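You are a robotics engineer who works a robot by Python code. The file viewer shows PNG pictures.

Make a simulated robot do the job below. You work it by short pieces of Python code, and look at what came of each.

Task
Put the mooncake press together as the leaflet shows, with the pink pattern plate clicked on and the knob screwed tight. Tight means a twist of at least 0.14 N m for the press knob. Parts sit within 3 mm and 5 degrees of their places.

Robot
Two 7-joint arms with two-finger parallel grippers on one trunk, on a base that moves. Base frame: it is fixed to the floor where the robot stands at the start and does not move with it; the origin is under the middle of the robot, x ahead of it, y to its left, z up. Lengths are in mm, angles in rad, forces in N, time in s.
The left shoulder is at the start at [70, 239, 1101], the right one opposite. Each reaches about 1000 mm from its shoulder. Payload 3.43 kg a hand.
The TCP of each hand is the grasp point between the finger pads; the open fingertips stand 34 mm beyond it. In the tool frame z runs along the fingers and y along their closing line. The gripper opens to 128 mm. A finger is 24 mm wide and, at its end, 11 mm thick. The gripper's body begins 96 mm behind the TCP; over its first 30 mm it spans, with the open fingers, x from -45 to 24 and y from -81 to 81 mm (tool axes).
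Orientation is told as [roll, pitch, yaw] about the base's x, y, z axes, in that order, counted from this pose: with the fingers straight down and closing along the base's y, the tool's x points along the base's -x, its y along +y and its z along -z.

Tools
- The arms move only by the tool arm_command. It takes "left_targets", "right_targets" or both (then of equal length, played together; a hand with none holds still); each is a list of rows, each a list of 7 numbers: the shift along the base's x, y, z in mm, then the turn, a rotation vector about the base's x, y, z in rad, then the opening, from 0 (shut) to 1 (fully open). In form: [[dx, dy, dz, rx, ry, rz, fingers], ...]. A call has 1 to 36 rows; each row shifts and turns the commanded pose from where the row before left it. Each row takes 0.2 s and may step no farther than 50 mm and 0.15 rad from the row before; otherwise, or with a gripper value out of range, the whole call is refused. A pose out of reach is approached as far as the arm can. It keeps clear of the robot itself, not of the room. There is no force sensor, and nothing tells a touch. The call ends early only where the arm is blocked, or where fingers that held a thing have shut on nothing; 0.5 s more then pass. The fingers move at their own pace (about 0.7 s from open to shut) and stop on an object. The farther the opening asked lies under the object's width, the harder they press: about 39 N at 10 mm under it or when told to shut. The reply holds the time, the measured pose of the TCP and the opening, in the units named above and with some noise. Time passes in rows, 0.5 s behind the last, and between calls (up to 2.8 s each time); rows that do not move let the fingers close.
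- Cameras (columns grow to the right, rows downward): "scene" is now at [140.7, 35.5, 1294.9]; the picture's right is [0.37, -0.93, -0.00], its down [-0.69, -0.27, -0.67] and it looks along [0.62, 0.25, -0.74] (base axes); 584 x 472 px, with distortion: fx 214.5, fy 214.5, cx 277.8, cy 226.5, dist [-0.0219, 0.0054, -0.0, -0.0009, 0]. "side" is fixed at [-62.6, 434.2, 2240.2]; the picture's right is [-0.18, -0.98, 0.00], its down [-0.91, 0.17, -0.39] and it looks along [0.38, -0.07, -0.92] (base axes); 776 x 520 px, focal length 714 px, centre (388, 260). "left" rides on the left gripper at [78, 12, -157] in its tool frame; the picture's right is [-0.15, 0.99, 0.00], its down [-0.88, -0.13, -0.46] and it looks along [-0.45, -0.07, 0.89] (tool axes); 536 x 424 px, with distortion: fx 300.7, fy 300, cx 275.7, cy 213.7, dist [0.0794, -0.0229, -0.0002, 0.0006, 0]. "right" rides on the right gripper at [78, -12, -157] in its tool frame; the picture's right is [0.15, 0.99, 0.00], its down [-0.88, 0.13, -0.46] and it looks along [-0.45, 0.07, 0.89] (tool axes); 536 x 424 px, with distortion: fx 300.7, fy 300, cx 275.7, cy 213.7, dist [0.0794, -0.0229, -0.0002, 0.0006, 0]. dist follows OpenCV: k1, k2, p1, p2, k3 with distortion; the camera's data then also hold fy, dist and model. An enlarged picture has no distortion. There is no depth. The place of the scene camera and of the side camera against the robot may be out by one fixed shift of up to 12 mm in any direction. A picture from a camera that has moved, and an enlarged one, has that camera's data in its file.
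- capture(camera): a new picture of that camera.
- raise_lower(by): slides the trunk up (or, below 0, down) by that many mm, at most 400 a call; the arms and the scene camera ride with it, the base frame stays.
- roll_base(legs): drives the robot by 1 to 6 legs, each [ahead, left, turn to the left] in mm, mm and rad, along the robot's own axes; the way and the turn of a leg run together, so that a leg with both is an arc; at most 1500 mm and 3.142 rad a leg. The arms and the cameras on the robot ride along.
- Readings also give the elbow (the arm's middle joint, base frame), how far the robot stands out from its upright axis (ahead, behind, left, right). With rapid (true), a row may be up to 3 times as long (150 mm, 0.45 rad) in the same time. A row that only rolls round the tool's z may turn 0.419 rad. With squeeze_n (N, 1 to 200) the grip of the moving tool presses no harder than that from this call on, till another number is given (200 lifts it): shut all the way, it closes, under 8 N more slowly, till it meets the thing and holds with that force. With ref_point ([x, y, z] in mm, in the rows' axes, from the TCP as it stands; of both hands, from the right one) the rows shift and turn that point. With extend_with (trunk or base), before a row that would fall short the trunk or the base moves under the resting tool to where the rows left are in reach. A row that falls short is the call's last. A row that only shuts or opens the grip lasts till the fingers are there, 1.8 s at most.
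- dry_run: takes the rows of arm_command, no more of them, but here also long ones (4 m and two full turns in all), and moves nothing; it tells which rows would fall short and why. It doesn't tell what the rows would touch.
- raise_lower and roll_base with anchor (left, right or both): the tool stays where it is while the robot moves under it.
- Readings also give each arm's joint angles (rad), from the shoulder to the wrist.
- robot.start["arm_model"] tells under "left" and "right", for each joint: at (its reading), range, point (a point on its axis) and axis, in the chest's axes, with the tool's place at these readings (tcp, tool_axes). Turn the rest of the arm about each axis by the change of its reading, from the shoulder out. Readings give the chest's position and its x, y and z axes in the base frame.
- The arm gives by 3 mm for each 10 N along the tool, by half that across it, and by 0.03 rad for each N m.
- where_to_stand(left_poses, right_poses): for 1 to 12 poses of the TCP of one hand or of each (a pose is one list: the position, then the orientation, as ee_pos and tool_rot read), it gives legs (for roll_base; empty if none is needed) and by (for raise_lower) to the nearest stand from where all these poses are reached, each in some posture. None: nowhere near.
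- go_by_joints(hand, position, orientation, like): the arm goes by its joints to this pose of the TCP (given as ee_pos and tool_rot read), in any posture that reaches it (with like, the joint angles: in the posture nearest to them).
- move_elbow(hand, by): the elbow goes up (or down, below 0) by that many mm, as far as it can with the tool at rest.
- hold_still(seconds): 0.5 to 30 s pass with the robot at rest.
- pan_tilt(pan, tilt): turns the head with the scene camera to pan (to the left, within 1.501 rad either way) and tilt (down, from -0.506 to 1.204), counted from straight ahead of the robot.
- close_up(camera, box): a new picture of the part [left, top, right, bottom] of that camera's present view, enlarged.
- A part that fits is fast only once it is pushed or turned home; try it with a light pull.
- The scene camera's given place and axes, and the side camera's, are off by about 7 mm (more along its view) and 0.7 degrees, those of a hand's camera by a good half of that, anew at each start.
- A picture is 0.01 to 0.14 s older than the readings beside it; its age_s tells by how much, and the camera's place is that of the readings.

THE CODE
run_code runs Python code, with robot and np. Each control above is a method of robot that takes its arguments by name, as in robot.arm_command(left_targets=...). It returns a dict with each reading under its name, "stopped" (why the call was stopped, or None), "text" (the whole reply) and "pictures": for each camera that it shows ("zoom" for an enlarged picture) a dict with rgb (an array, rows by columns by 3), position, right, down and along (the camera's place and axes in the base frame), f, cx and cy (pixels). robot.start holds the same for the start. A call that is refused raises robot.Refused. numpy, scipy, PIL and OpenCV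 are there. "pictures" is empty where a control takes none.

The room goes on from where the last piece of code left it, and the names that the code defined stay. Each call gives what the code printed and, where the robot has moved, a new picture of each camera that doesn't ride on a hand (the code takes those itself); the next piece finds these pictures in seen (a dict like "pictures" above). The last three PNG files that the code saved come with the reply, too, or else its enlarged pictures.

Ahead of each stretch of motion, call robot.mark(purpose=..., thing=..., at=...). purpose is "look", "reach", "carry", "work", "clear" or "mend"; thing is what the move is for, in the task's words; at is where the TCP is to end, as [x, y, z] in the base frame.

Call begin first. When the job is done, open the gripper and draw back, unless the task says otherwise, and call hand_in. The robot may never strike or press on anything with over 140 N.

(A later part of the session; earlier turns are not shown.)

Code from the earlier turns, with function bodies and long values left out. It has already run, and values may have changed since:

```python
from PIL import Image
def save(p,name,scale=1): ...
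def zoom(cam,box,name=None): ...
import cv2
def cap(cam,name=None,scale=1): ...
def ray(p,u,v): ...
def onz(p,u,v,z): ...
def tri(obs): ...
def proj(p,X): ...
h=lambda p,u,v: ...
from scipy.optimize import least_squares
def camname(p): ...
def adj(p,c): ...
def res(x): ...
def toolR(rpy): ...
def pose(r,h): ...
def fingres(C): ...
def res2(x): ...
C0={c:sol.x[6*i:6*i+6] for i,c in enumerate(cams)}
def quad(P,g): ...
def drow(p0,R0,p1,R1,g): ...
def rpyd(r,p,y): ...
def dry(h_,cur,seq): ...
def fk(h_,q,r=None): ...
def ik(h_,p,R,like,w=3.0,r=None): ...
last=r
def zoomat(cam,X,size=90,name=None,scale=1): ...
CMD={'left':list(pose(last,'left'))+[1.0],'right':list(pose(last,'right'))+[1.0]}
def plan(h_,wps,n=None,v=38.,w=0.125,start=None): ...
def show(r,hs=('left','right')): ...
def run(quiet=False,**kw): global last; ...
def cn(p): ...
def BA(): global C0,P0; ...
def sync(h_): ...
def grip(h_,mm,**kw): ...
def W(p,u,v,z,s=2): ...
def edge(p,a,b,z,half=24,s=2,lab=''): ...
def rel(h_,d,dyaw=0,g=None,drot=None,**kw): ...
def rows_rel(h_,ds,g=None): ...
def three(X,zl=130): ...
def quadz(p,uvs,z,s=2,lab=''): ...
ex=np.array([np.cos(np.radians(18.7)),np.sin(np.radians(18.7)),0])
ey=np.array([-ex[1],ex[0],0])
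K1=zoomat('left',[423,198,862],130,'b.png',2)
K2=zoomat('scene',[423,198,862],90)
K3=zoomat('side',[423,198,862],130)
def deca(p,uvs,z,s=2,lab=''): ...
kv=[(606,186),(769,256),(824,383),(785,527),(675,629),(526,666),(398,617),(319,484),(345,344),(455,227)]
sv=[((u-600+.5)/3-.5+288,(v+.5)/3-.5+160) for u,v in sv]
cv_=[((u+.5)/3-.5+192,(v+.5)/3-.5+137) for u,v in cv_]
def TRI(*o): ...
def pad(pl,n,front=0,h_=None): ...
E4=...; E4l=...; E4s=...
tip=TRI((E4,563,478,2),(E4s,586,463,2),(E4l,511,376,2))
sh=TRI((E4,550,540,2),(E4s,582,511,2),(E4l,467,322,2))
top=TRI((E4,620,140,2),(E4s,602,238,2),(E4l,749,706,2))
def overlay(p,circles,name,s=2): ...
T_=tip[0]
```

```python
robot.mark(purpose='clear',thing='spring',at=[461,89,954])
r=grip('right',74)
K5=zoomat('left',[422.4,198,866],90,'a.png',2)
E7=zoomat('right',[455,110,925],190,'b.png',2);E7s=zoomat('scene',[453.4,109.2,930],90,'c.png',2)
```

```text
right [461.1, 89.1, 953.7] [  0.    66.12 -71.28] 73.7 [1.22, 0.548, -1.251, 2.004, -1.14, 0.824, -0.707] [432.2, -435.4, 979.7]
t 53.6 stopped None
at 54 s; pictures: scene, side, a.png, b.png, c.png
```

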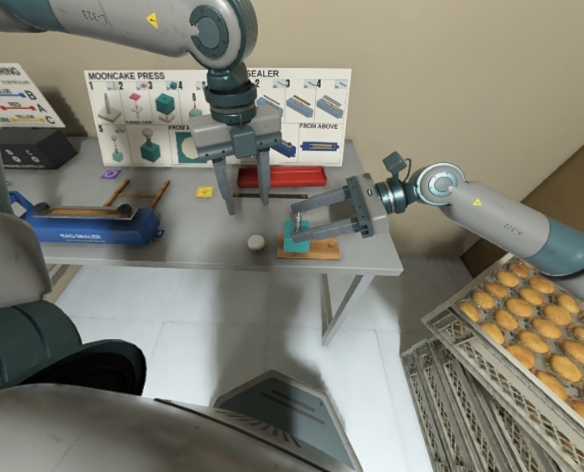

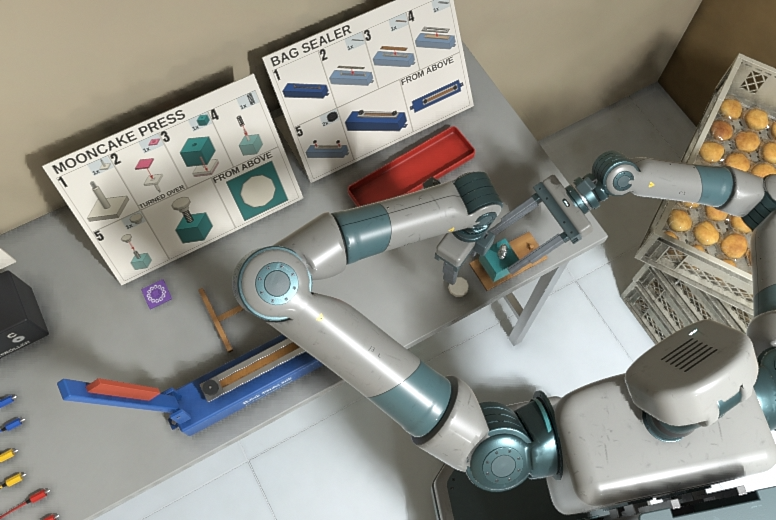

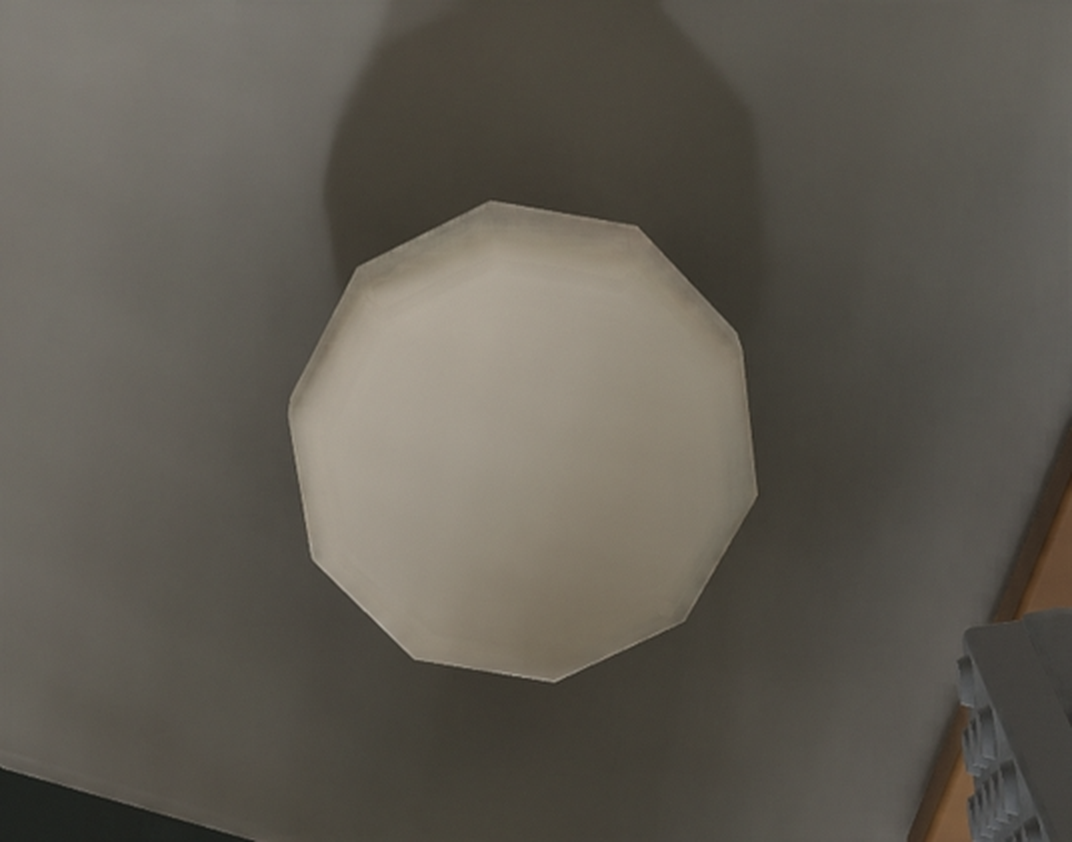

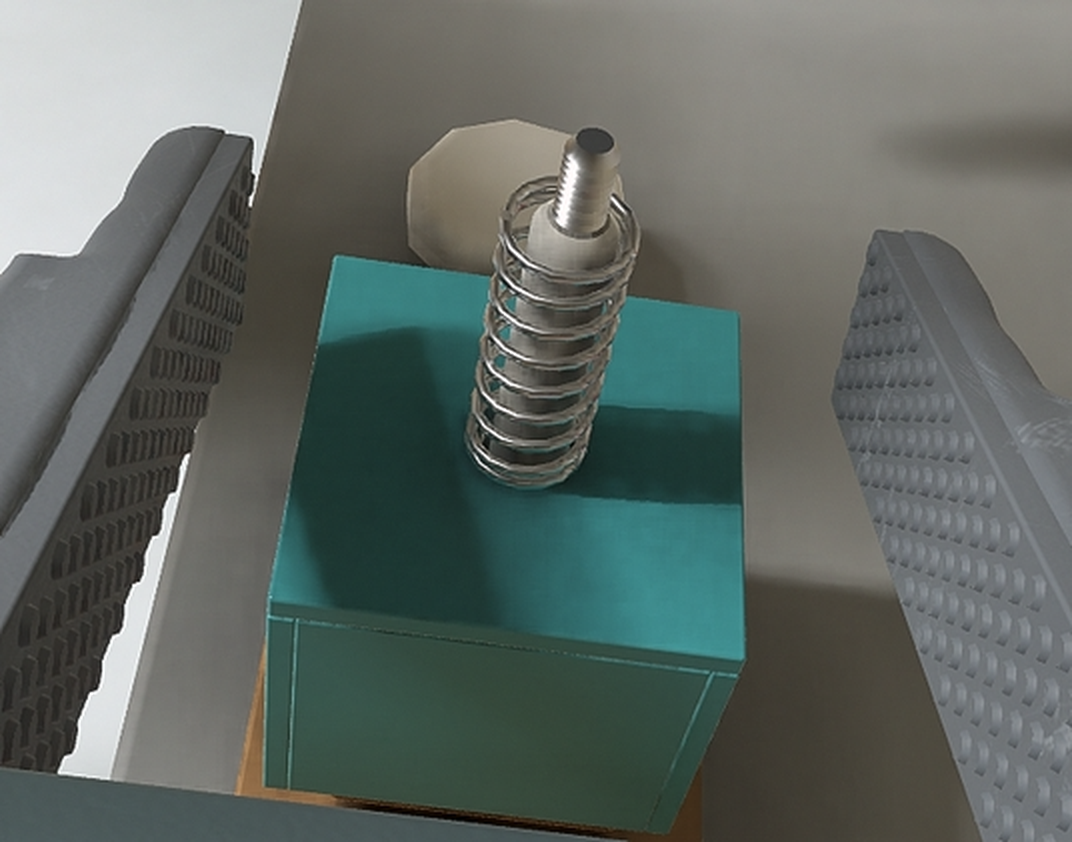

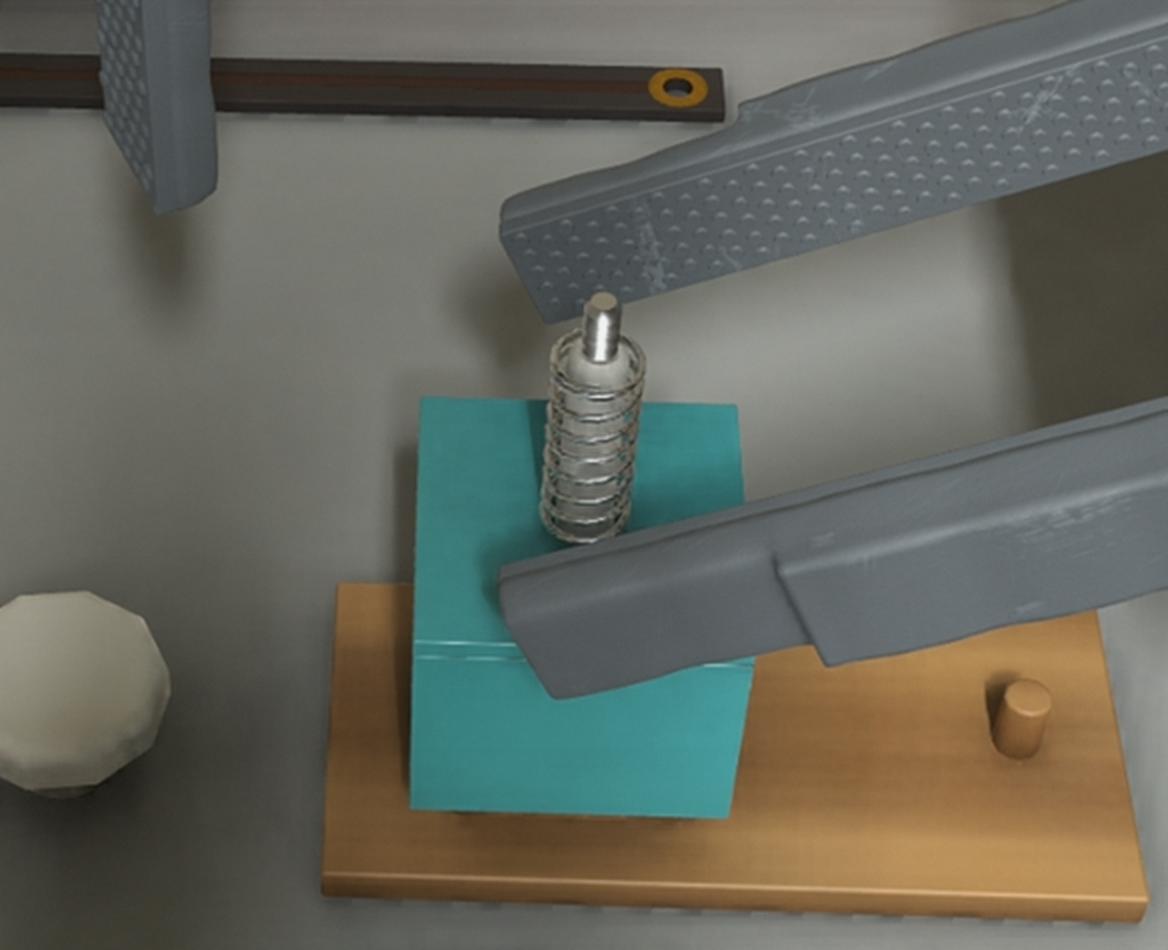

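```python
kv5=[(489,201),(638,226),(739,336),(758,494),(685,621),(554,682),(416,659),(312,558),(288,408),(357,268)]
kc,kn=deca(K5,kv5,868)
print(TRI((K1,*np.mean(kv,0),2),(K5,*np.mean(kv5,0),2)))
Q=quadz(E7,[(334,255),(738,312),(746,661),(269,599)],917,lab='sleeve'); 
t,R=pose(last,'right'); print('sleeve in right tool',R.T@(Q.mean(0)-t))
lat=float(np.clip((R.T@(Q.mean(0)-t))[1]-0.8,-1.5,1.5))
p,Rr,g=CMD['right']; pH=p+np.array([0,0,-53.5])+5*ey+lat*ex
robot.mark(purpose='reach',thing='knob (left hand), sleeve to steady it (right hand)',at=[float(kc[0]),float(kc[1]),895])
pl_=plan('left',[([kc[0],kc[1],950],rpyd(0,0,224.3),58),([kc[0],kc[1],900],rpyd(0,0,224.3),54)],n=7)
pr_=pad(plan('right',[(pH,Rr,68)],n=5),7,0,'right')
d=robot.dry_run(left_targets=pl_[0],right_targets=pr_[0])['text'];print(d)
if 'every row' in d:
    r=run(left=pl_,right=pr_)
    K6=zoomat('left',[422.4,198,866],130,'a.png',2); E8=cap('right','b.png',2);E8s=zoomat('scene',[440,150,900],110,'c.png',2)
```

```text
[419.85 197.88 868.  ] r [21.7 21.6 21.  21.1 21.5 21.6 21.4 21.1 20.9 21.4] vertex dir 8.44 flat normal 26.44
(array([421.146, 197.809, 869.062]), [0.9, 0.9])
sleeve [453.62 112.77 917.  ] [56.76 56.94 56.78 56.71] [18.69 19.09 18.45 19.07]
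sleeve in right tool [-23.513   0.515  37.547]
every row is in reach
left [418.5, 198.3, 901.4] [   0.     -0.11 -135.68] 53.2 [2.061, 0.757, -2.042, 2.389, -1.414, 1.239, 2.29] [365.8, 517.2, 1242.7]
right [458.6, 93.4, 899.7] [  0.92  66.23 -70.53] 67.6 [1.131, 0.543, -1.285, 1.979, -1.19, 0.799, -0.787] [422.8, -431.0, 947.3]
t 56.4 stopped None
at 56 s; pictures: scene, side, a.png, b.png, c.png
```

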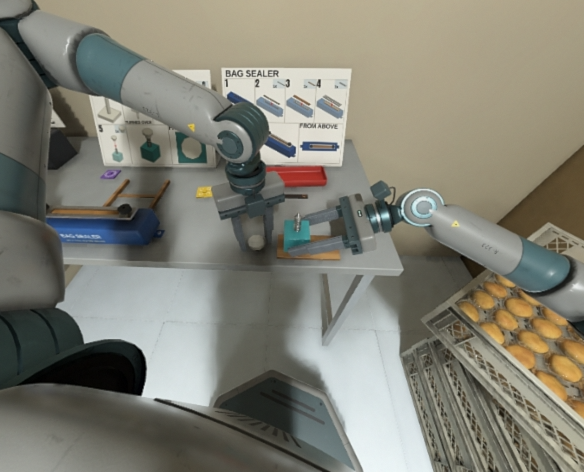

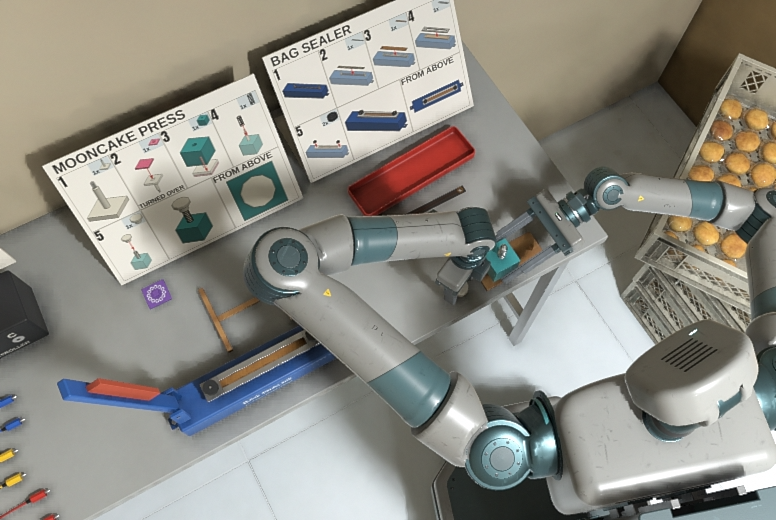

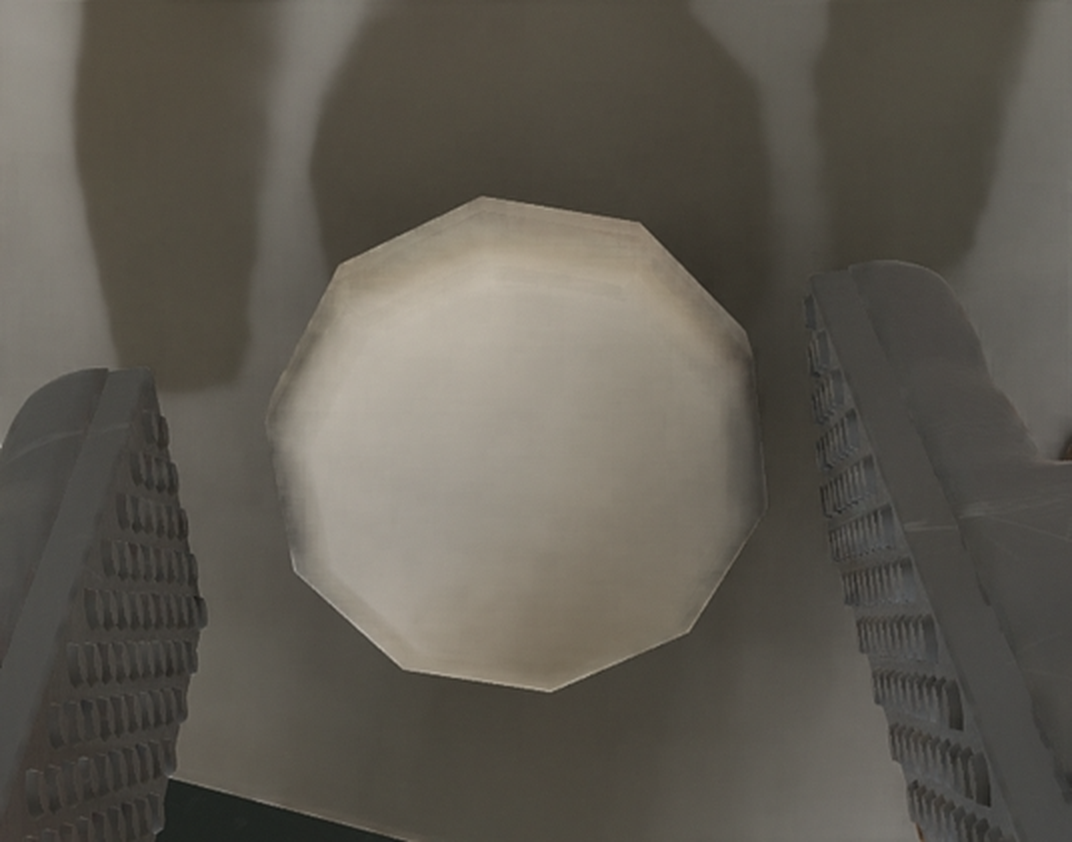

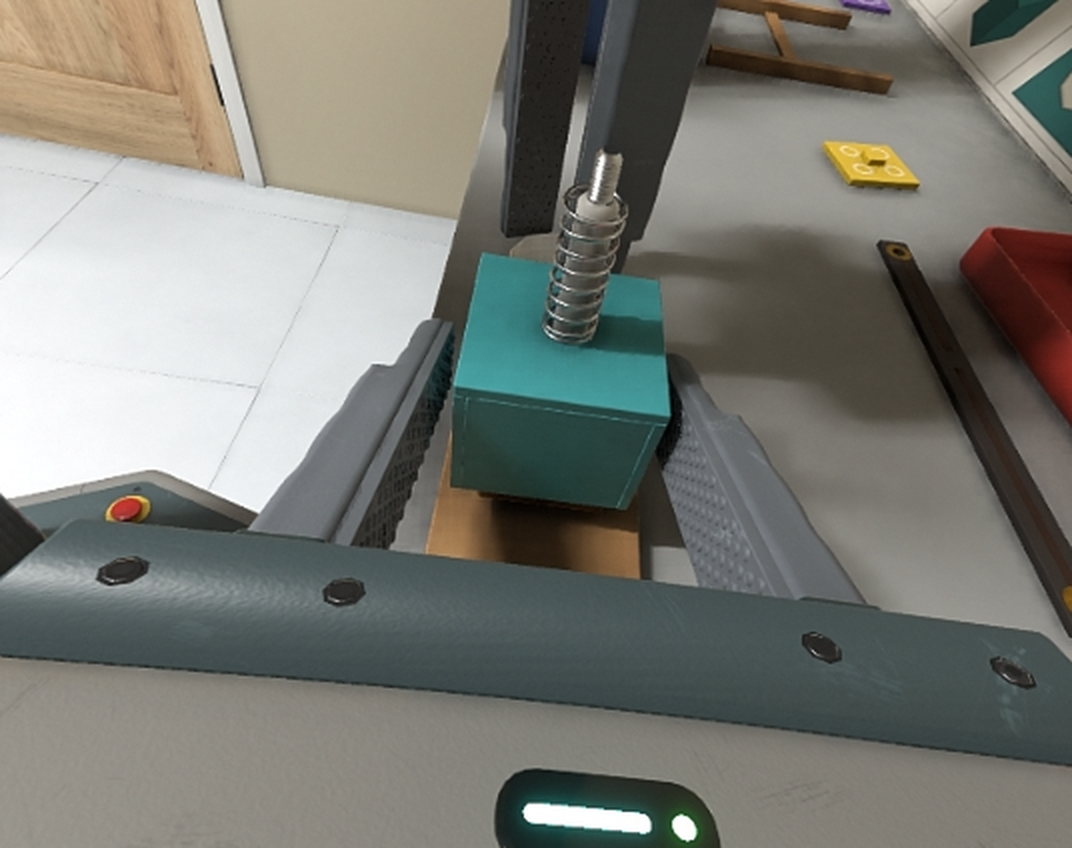

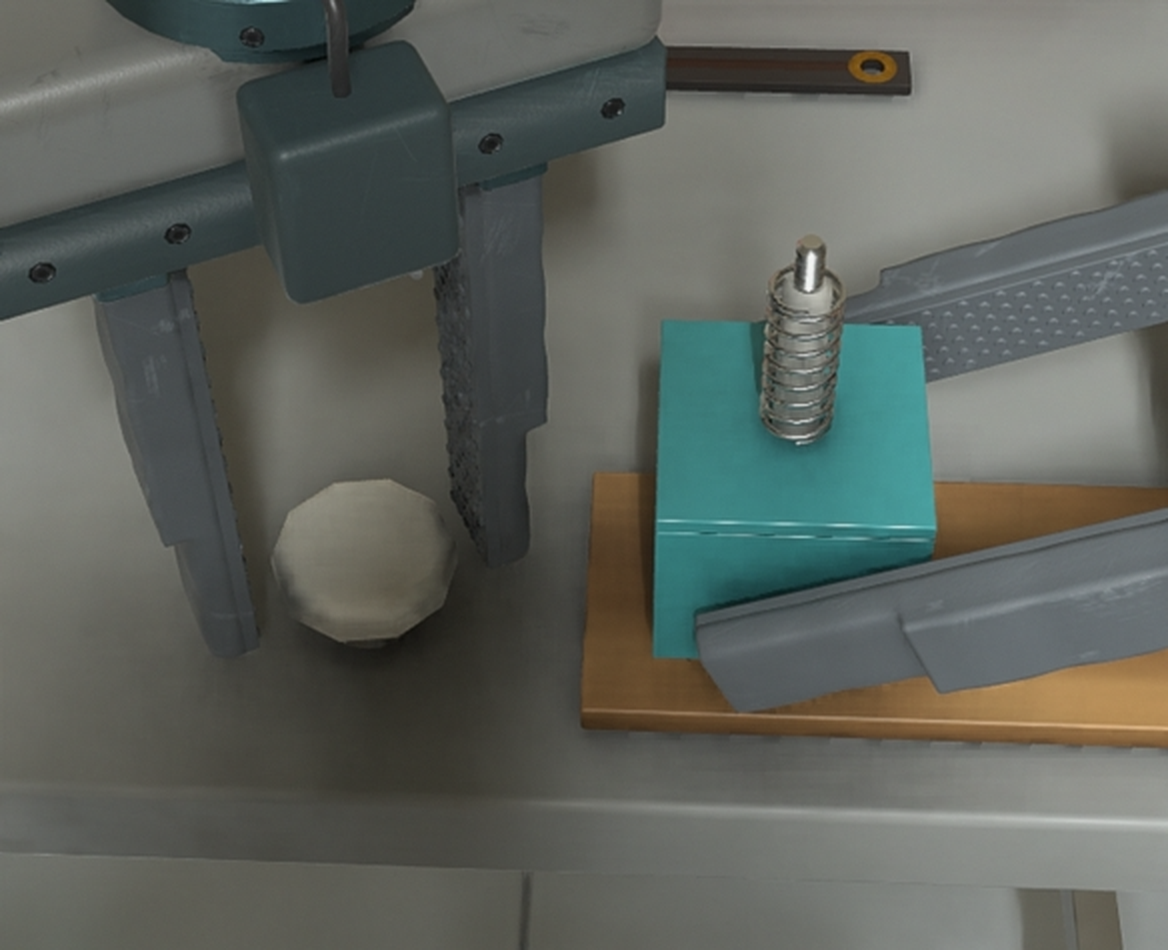

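```python
kv6=[(482,196),(640,222),(746,334),(766,509),(689,632),(551,692),(404,669),(294,570),(266,424),(338,266)]
t,R=pose(last,'left')
for z in(867,869,871):
    kc,kn=deca(K6,kv6,z); print('   in tool',R.T@(kc-t))
q=adj(K6,C0['left'])
for uv in((150,368),(809,276),(207,625)):
    o,d=ray(q,uv[0]/2-.25,uv[1]/2-.25); o=R.T@(o-t); d=R.T@d; print('finger',(o+d*(34-o[2])/d[2]).round(2))
print(TRI((K1,*np.mean(kv,0),2),(K5,*np.mean(kv5,0),2),(K6,*np.mean(kv6,0),2)))
print(R.T@(K6['position']-t))
# prism fit: centre, radius, lower and upper edge heights, per view shift
views=[(K1,kv,2),(K5,kv5,2),(K6,kv6,2),(K2,cv_,1),(K3,sv,1)]
def rs(x):
    r=[]
    for i,(p,uvs,s) in enumerate(views):
        q=adj(p,C0[cn(p)]); a=np.radians(x[3]+36*np.arange(10)); sh=x[6+2*i:8+2*i]
        V=[np.stack([x[0]+sh[0]+x[2]*np.cos(a),x[1]+sh[1]+x[2]*np.sin(a),0*a+z],1) for z in x[4:6]]
        U=proj(q,np.vstack(V)); hull=cv2.convexHull(U.astype(np.float32),returnPoints=False).ravel(); U=U[hull]
        for u,v in uvs:
            d=U-[(u+.5)/s-.5,(v+.5)/s-.5]; r+=list(d[np.argmin(np.linalg.norm(d,axis=1))])
        r+=list(sh/0.8)
    return np.array(r)
s=least_squares(rs,[421.5,198,21,8.3,865,872]+[0]*10,loss='soft_l1'); print(s.x,np.sqrt(np.mean(s.fun**2)))
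```

```text
[418.95 197.74 867.  ] r [22.5 22.3 21.4 21.4 21.9 22.2 22.  21.5 21.  22. ] vertex dir 8.66 flat normal 26.66
   in tool [ 0.002  0.719 34.4  ]
 [419.6  198.25 869.  ] r [22.3 22.1 21.1 21.1 21.7 22.  21.8 21.3 20.8 21.8] vertex dir 8.66 flat normal 26.66
   in tool [ 0.822  0.805 32.398]
 [420.25 198.77 871.  ] r [22.  21.9 20.9 20.9 21.5 21.7 21.5 21.1 20.5 21.5] vertex dir 8.66 flat normal 26.66
   in tool [ 1.642  0.892 30.397]
finger [ 12.28 -27.81  34.  ]
finger [12.32 25.93 34.  ]
finger [-11.32 -27.71  34.  ]
(array([420.808, 198.084, 869.116]), [1.4, 0.5, 0.9])
[  77.958   11.168 -157.456]
[421.833 197.887  20.819   8.186 864.319 870.977   0.594  -0.308  -1.811   0.1    -2.237   0.301   0.62   -0.057   0.68   -0.037] 1.0713259252906404
at 56 s; pictures: none, as the robot has not moved
```

```python
r=run(left=rows_rel('left',[[0.7,-0.9,-3.5,0,0,0.004],[0.2,-0.3,-2.5]],g=48),quiet=False)
r=run(left=rows_rel('left',[[0,0,0]],g=0),right=rows_rel('right',[[0,0,0]],g=0),squeeze_n=20)
K7=zoomat('left',[421,198,866],130,'a.png',2); E9=zoomat('right',[454,110,945],200,'b.png',2);E9s=zoomat('scene',[440,150,900],110,'c.png',2)
tK0=np.array(r['left_ee_pos'])
```

```text
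left [420.8, 196.6, 894.8] [   0.     -0.06 -135.73] 48.2 [2.047, 0.752, -2.046, 2.388, -1.429, 1.232, 2.299] [369.4, 514.8, 1239.7]
t 57.2 stopped None
left [420.8, 196.8, 894.4] [  -0.17   -0.23 -135.39] 40.6 [2.046, 0.752, -2.046, 2.388, -1.428, 1.232, 2.302] [370.9, 516.4, 1240.1]
right [458.8, 93.3, 899.8] [  0.52  66.23 -70.82] 56.9 [1.131, 0.541, -1.285, 1.977, -1.189, 0.801, -0.785] [422.8, -431.0, 947.3]
t 58.3 stopped None
at 58 s; pictures: scene, side, a.png, b.png, c.png
```

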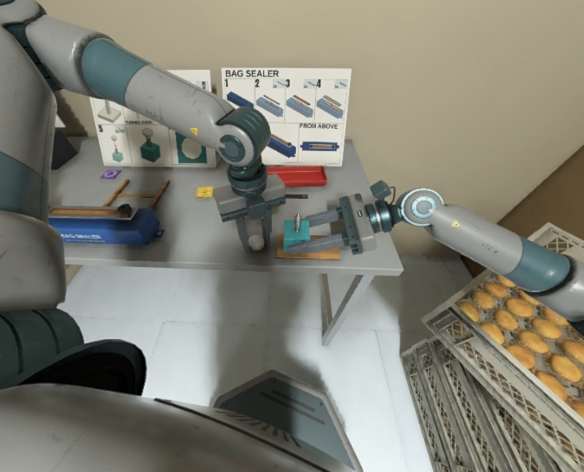

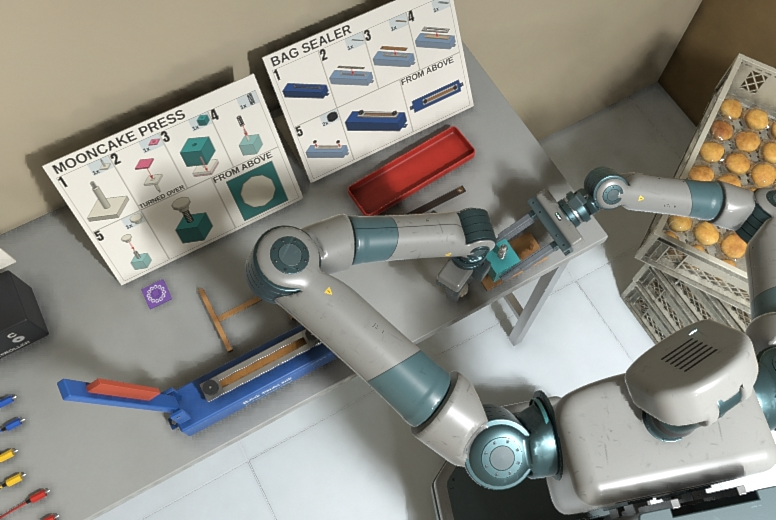

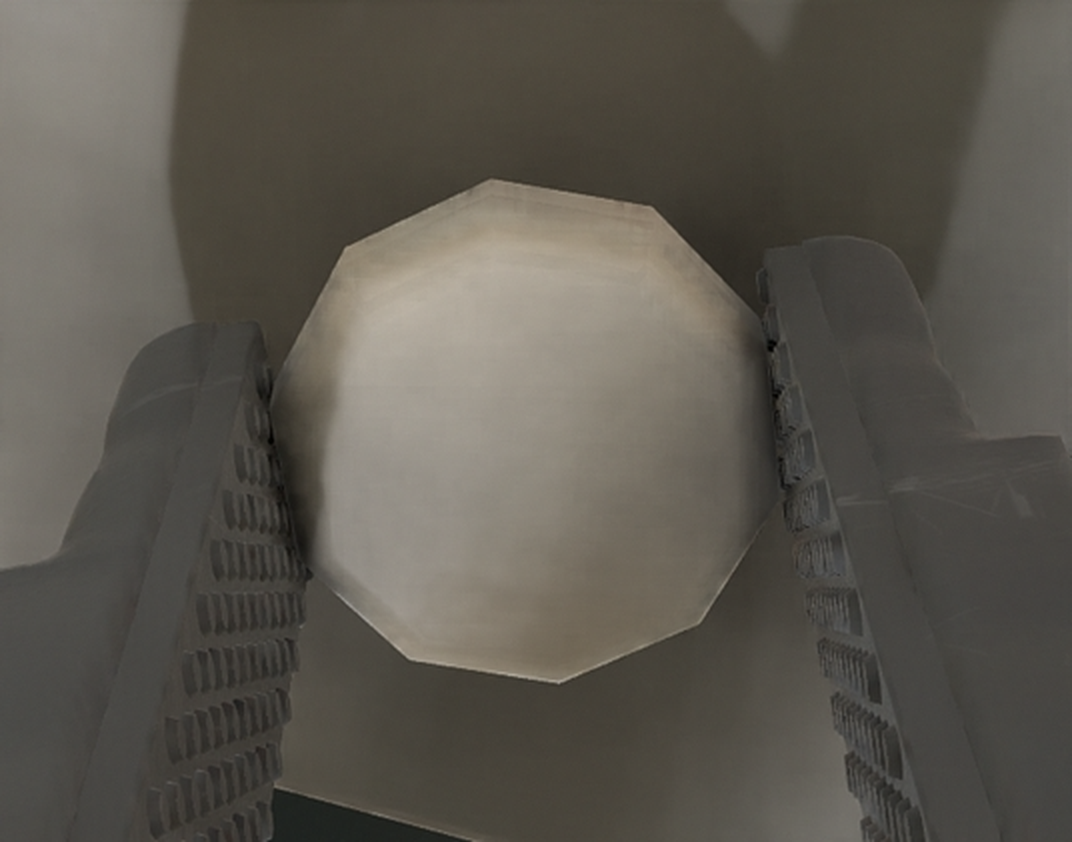

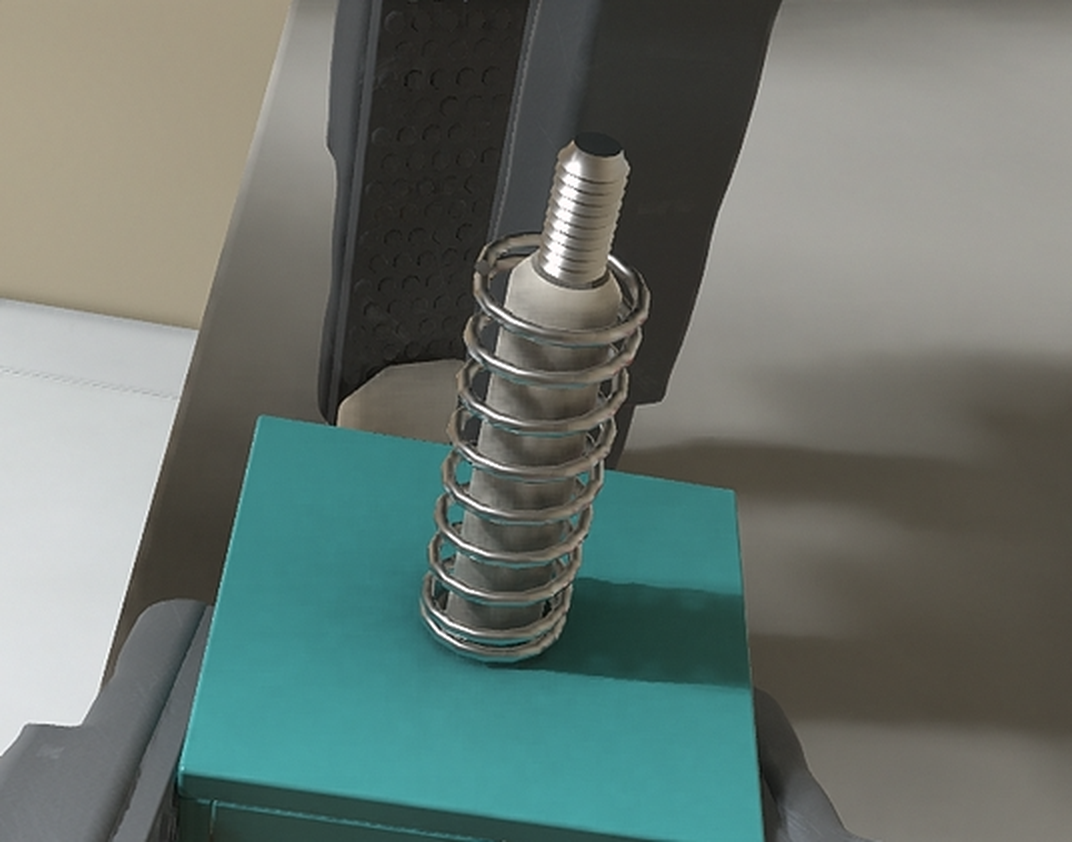

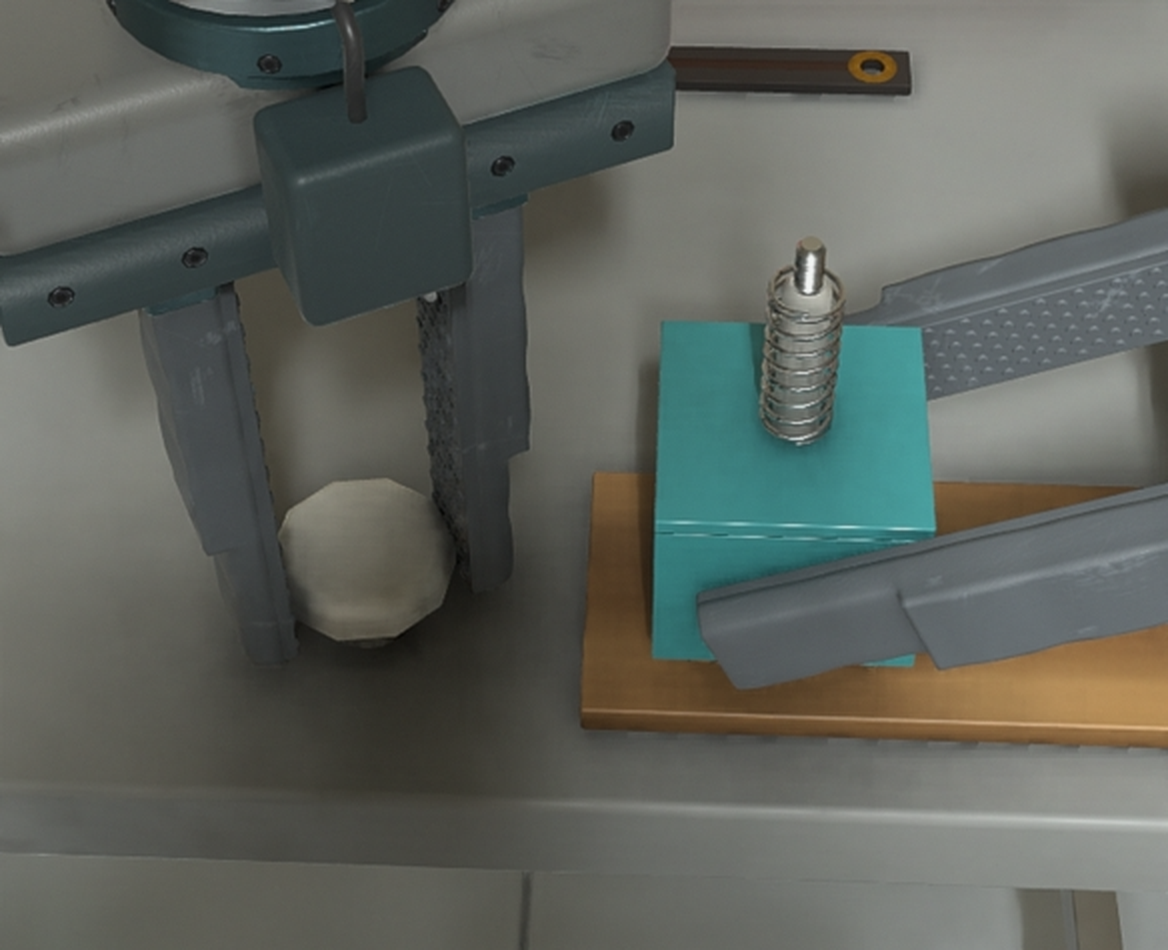

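```python
p,R,g=CMD['left']
robot.mark(purpose='carry',thing='knob onto the plunger thread',at=[454,109.3,1017])
pl_=plan('left',[(p+[0,0,55],rpyd(0,0,230),0),([430,172,1015],rpyd(0,0,240),0),([448,126,1034],rpyd(0,0,246),0),([454,109.3,1025],rpyd(0,0,248),0)],v=28)
d=robot.dry_run(left_targets=pl_[0])['text'];print(d)
def lookk(z=975):
    a=zoomat('right',[454,110,z],170,'a.png',2); b=zoomat('scene',[454,109,z-8],90,'b.png',2); c=zoomat('left',[454,109,z],190,'c.png',1.5); return a,b,c
if 'every row' in d:
    r=run(left=pl_); G1=lookk()
```

```text
every row is in reach
left [454.3, 110.8, 1024.5] [  -0.06   -0.06 -112.01] 40.6 [2.253, 0.525, -1.918, 2.131, -1.052, 1.307, 2.613] [377.3, 431.8, 1336.5]
t 61.0 stopped None
at 61 s; pictures: scene, side, a.png, b.png, c.png
```

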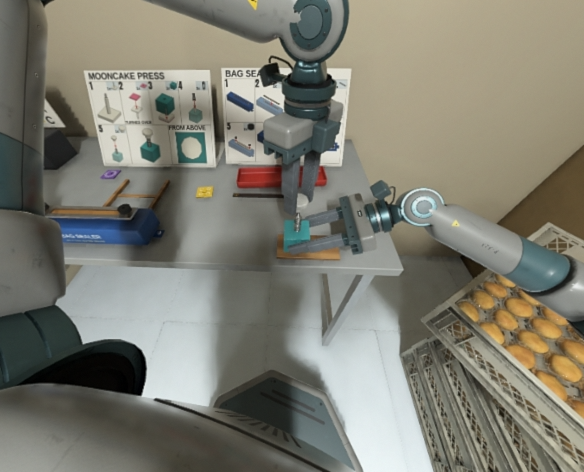

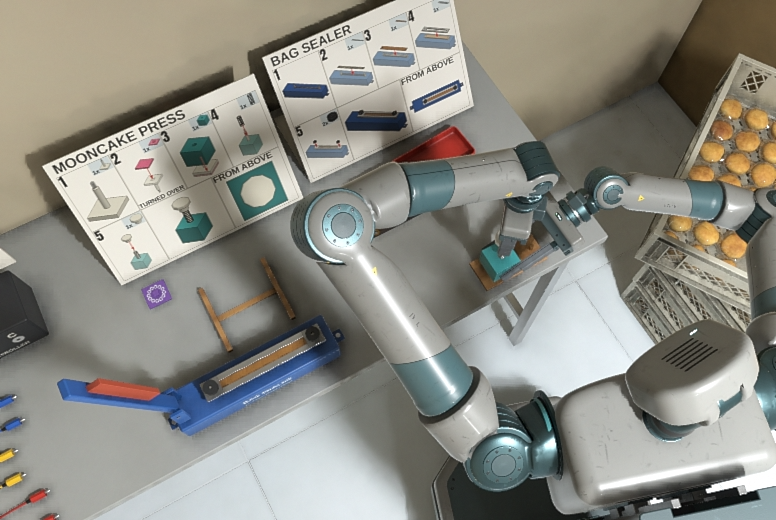

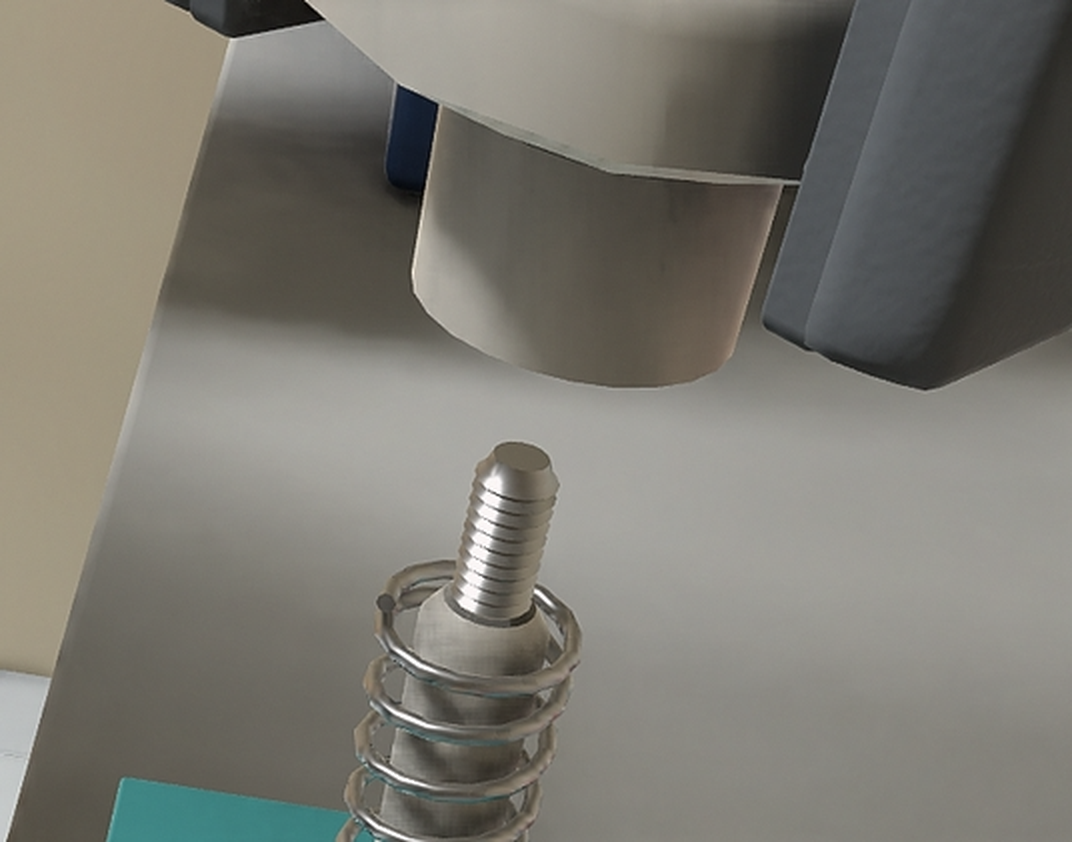

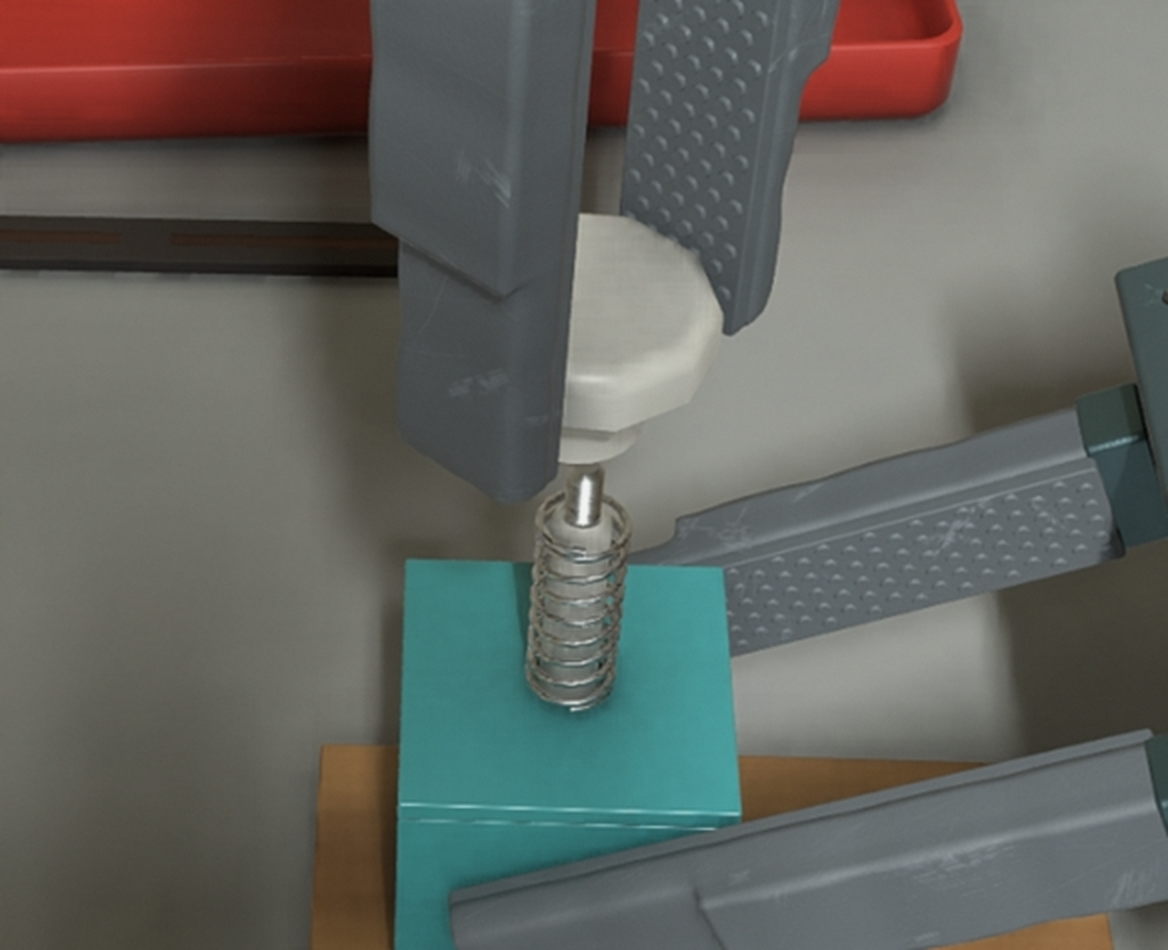

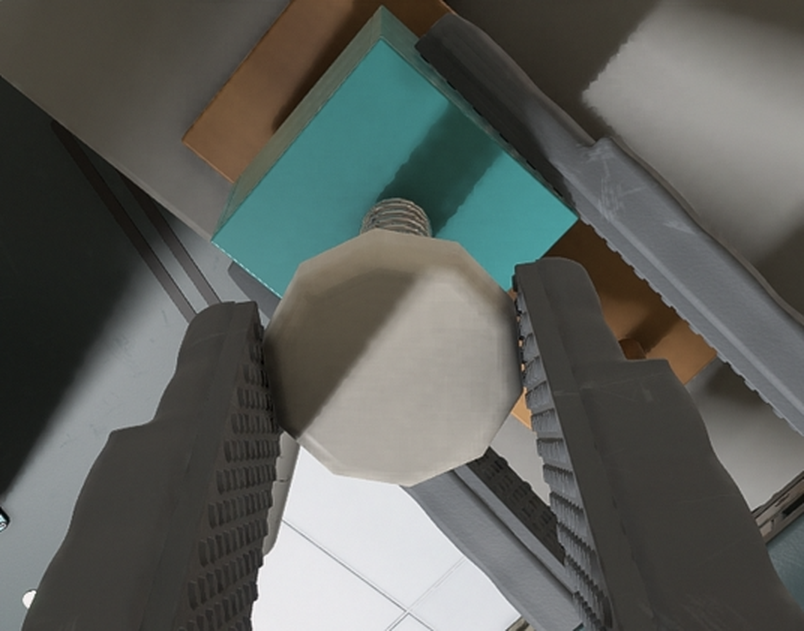

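```python
Gr,Gs,Gl=G1
tipX,e=TRI((Gr,492,603,2),(Gs,583,513,2)); print('thread foot',tipX,e)
def shifted(p,uv,X):
    q=adj(p,C0[cn(p)]); o,d=ray(q,uv[0]/2-.25,uv[1]/2-.25); v=X-o; q['position']=q['position']+(v-d*(v@d)); return q
qr=shifted(Gr,(492,603),tipX); qs=shifted(Gs,(583,513),tipX)
def az(q,uv):
    o,d=ray(q,uv[0]/2-.25,uv[1]/2-.25); return np.arctan2(d[1],d[0])
Dr=np.linalg.norm((tipX-qr['position'])[:2])
print('az mm',[round((az(qr,uv)-az(qr,(492,603)))*Dr,2) for uv in((522,457),(439,104),(414,272),(783,186),(737,342))])
rim={0:[(413,292),(425,315),(460,343),(500,362),(545,378),(590,386),(635,388),(680,384),(715,372),(733,356)],1:[(560,460),(578,464),(597,464),(620,457),(635,444)]}
def rs(x):
    r=[]
    for i,q in enumerate((qr,qs)):
        a=np.linspace(0,2*np.pi,2000); U=(proj(q,x[:3]+x[3]*np.stack([np.cos(a),np.sin(a),0*a],1))+.5)*2-.5
        c=U.mean(0)
        for uv in rim[i]:
            d=np.linalg.norm(U-uv,axis=1); j=d.argmin(); tn=U[(j+1)%2000]-U[j-1]; n=np.array([tn[1],-tn[0]]); n/=np.linalg.norm(n); r.append((U[j]-uv)@n)
    return np.array(r)
s=least_squares(rs,list(tipX+[0,0,20])+[9],diff_step=1e-5); print(s.x,s.x[:3]-tipX,np.abs(s.fun).max())
o,d=ray(qr,522/2-.25,457/2-.25); print('tip',o+d*Dr/np.linalg.norm(d[:2])-tipX)
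print('left cam: sleeve centre',(W(Gl,211,243,917,1.5)+W(Gl,580,217,917,1.5))/2)
kv7=[(375,229),(461,243),(517,302),(525,391),(485,455),(410,486),(331,474),(277,425),(263,349),(300,264)]; deca(Gl,kv7,998,1.5)
```

```text
thread foot [454.042 108.115 960.377] [0.6, 0.6]
az mm [np.float64(0.12), np.float64(9.38), np.float64(9.27), np.float64(-11.61), np.float64(-11.59)]
[454.703 110.257 980.341  10.625] [ 0.662  2.142 19.964] 1.9155979407935104
tip [-0.12  -0.028 10.729]
left cam: sleeve centre [451.777 107.103 917.   ]
 [452.77 109.77 998.  ] r [22.5 22.4 21.7 21.4 21.9 22.  22.2 21.8 20.9 22.1] vertex dir 32.03 flat normal 14.03
at 61 s; pictures: none, as the robot has not moved
```

```python
r=run(left=rows_rel('left',[[-0.5,-1.3,-3],[-0.2,-0.5,-3.5],[0,0,-2]])); print(CMD['left'][0])
G2=lookk()
```

```text
left [453.7, 106.5, 1016.6] [  -0.06   -0.06 -112.13] 40.6 [2.243, 0.518, -1.923, 2.14, -1.068, 1.292, 2.627] [377.5, 428.6, 1330.5]
t 61.9 stopped None
[ 453.3  107.5 1016.5]
at 62 s; pictures: scene, side, a.png, b.png, c.png
```

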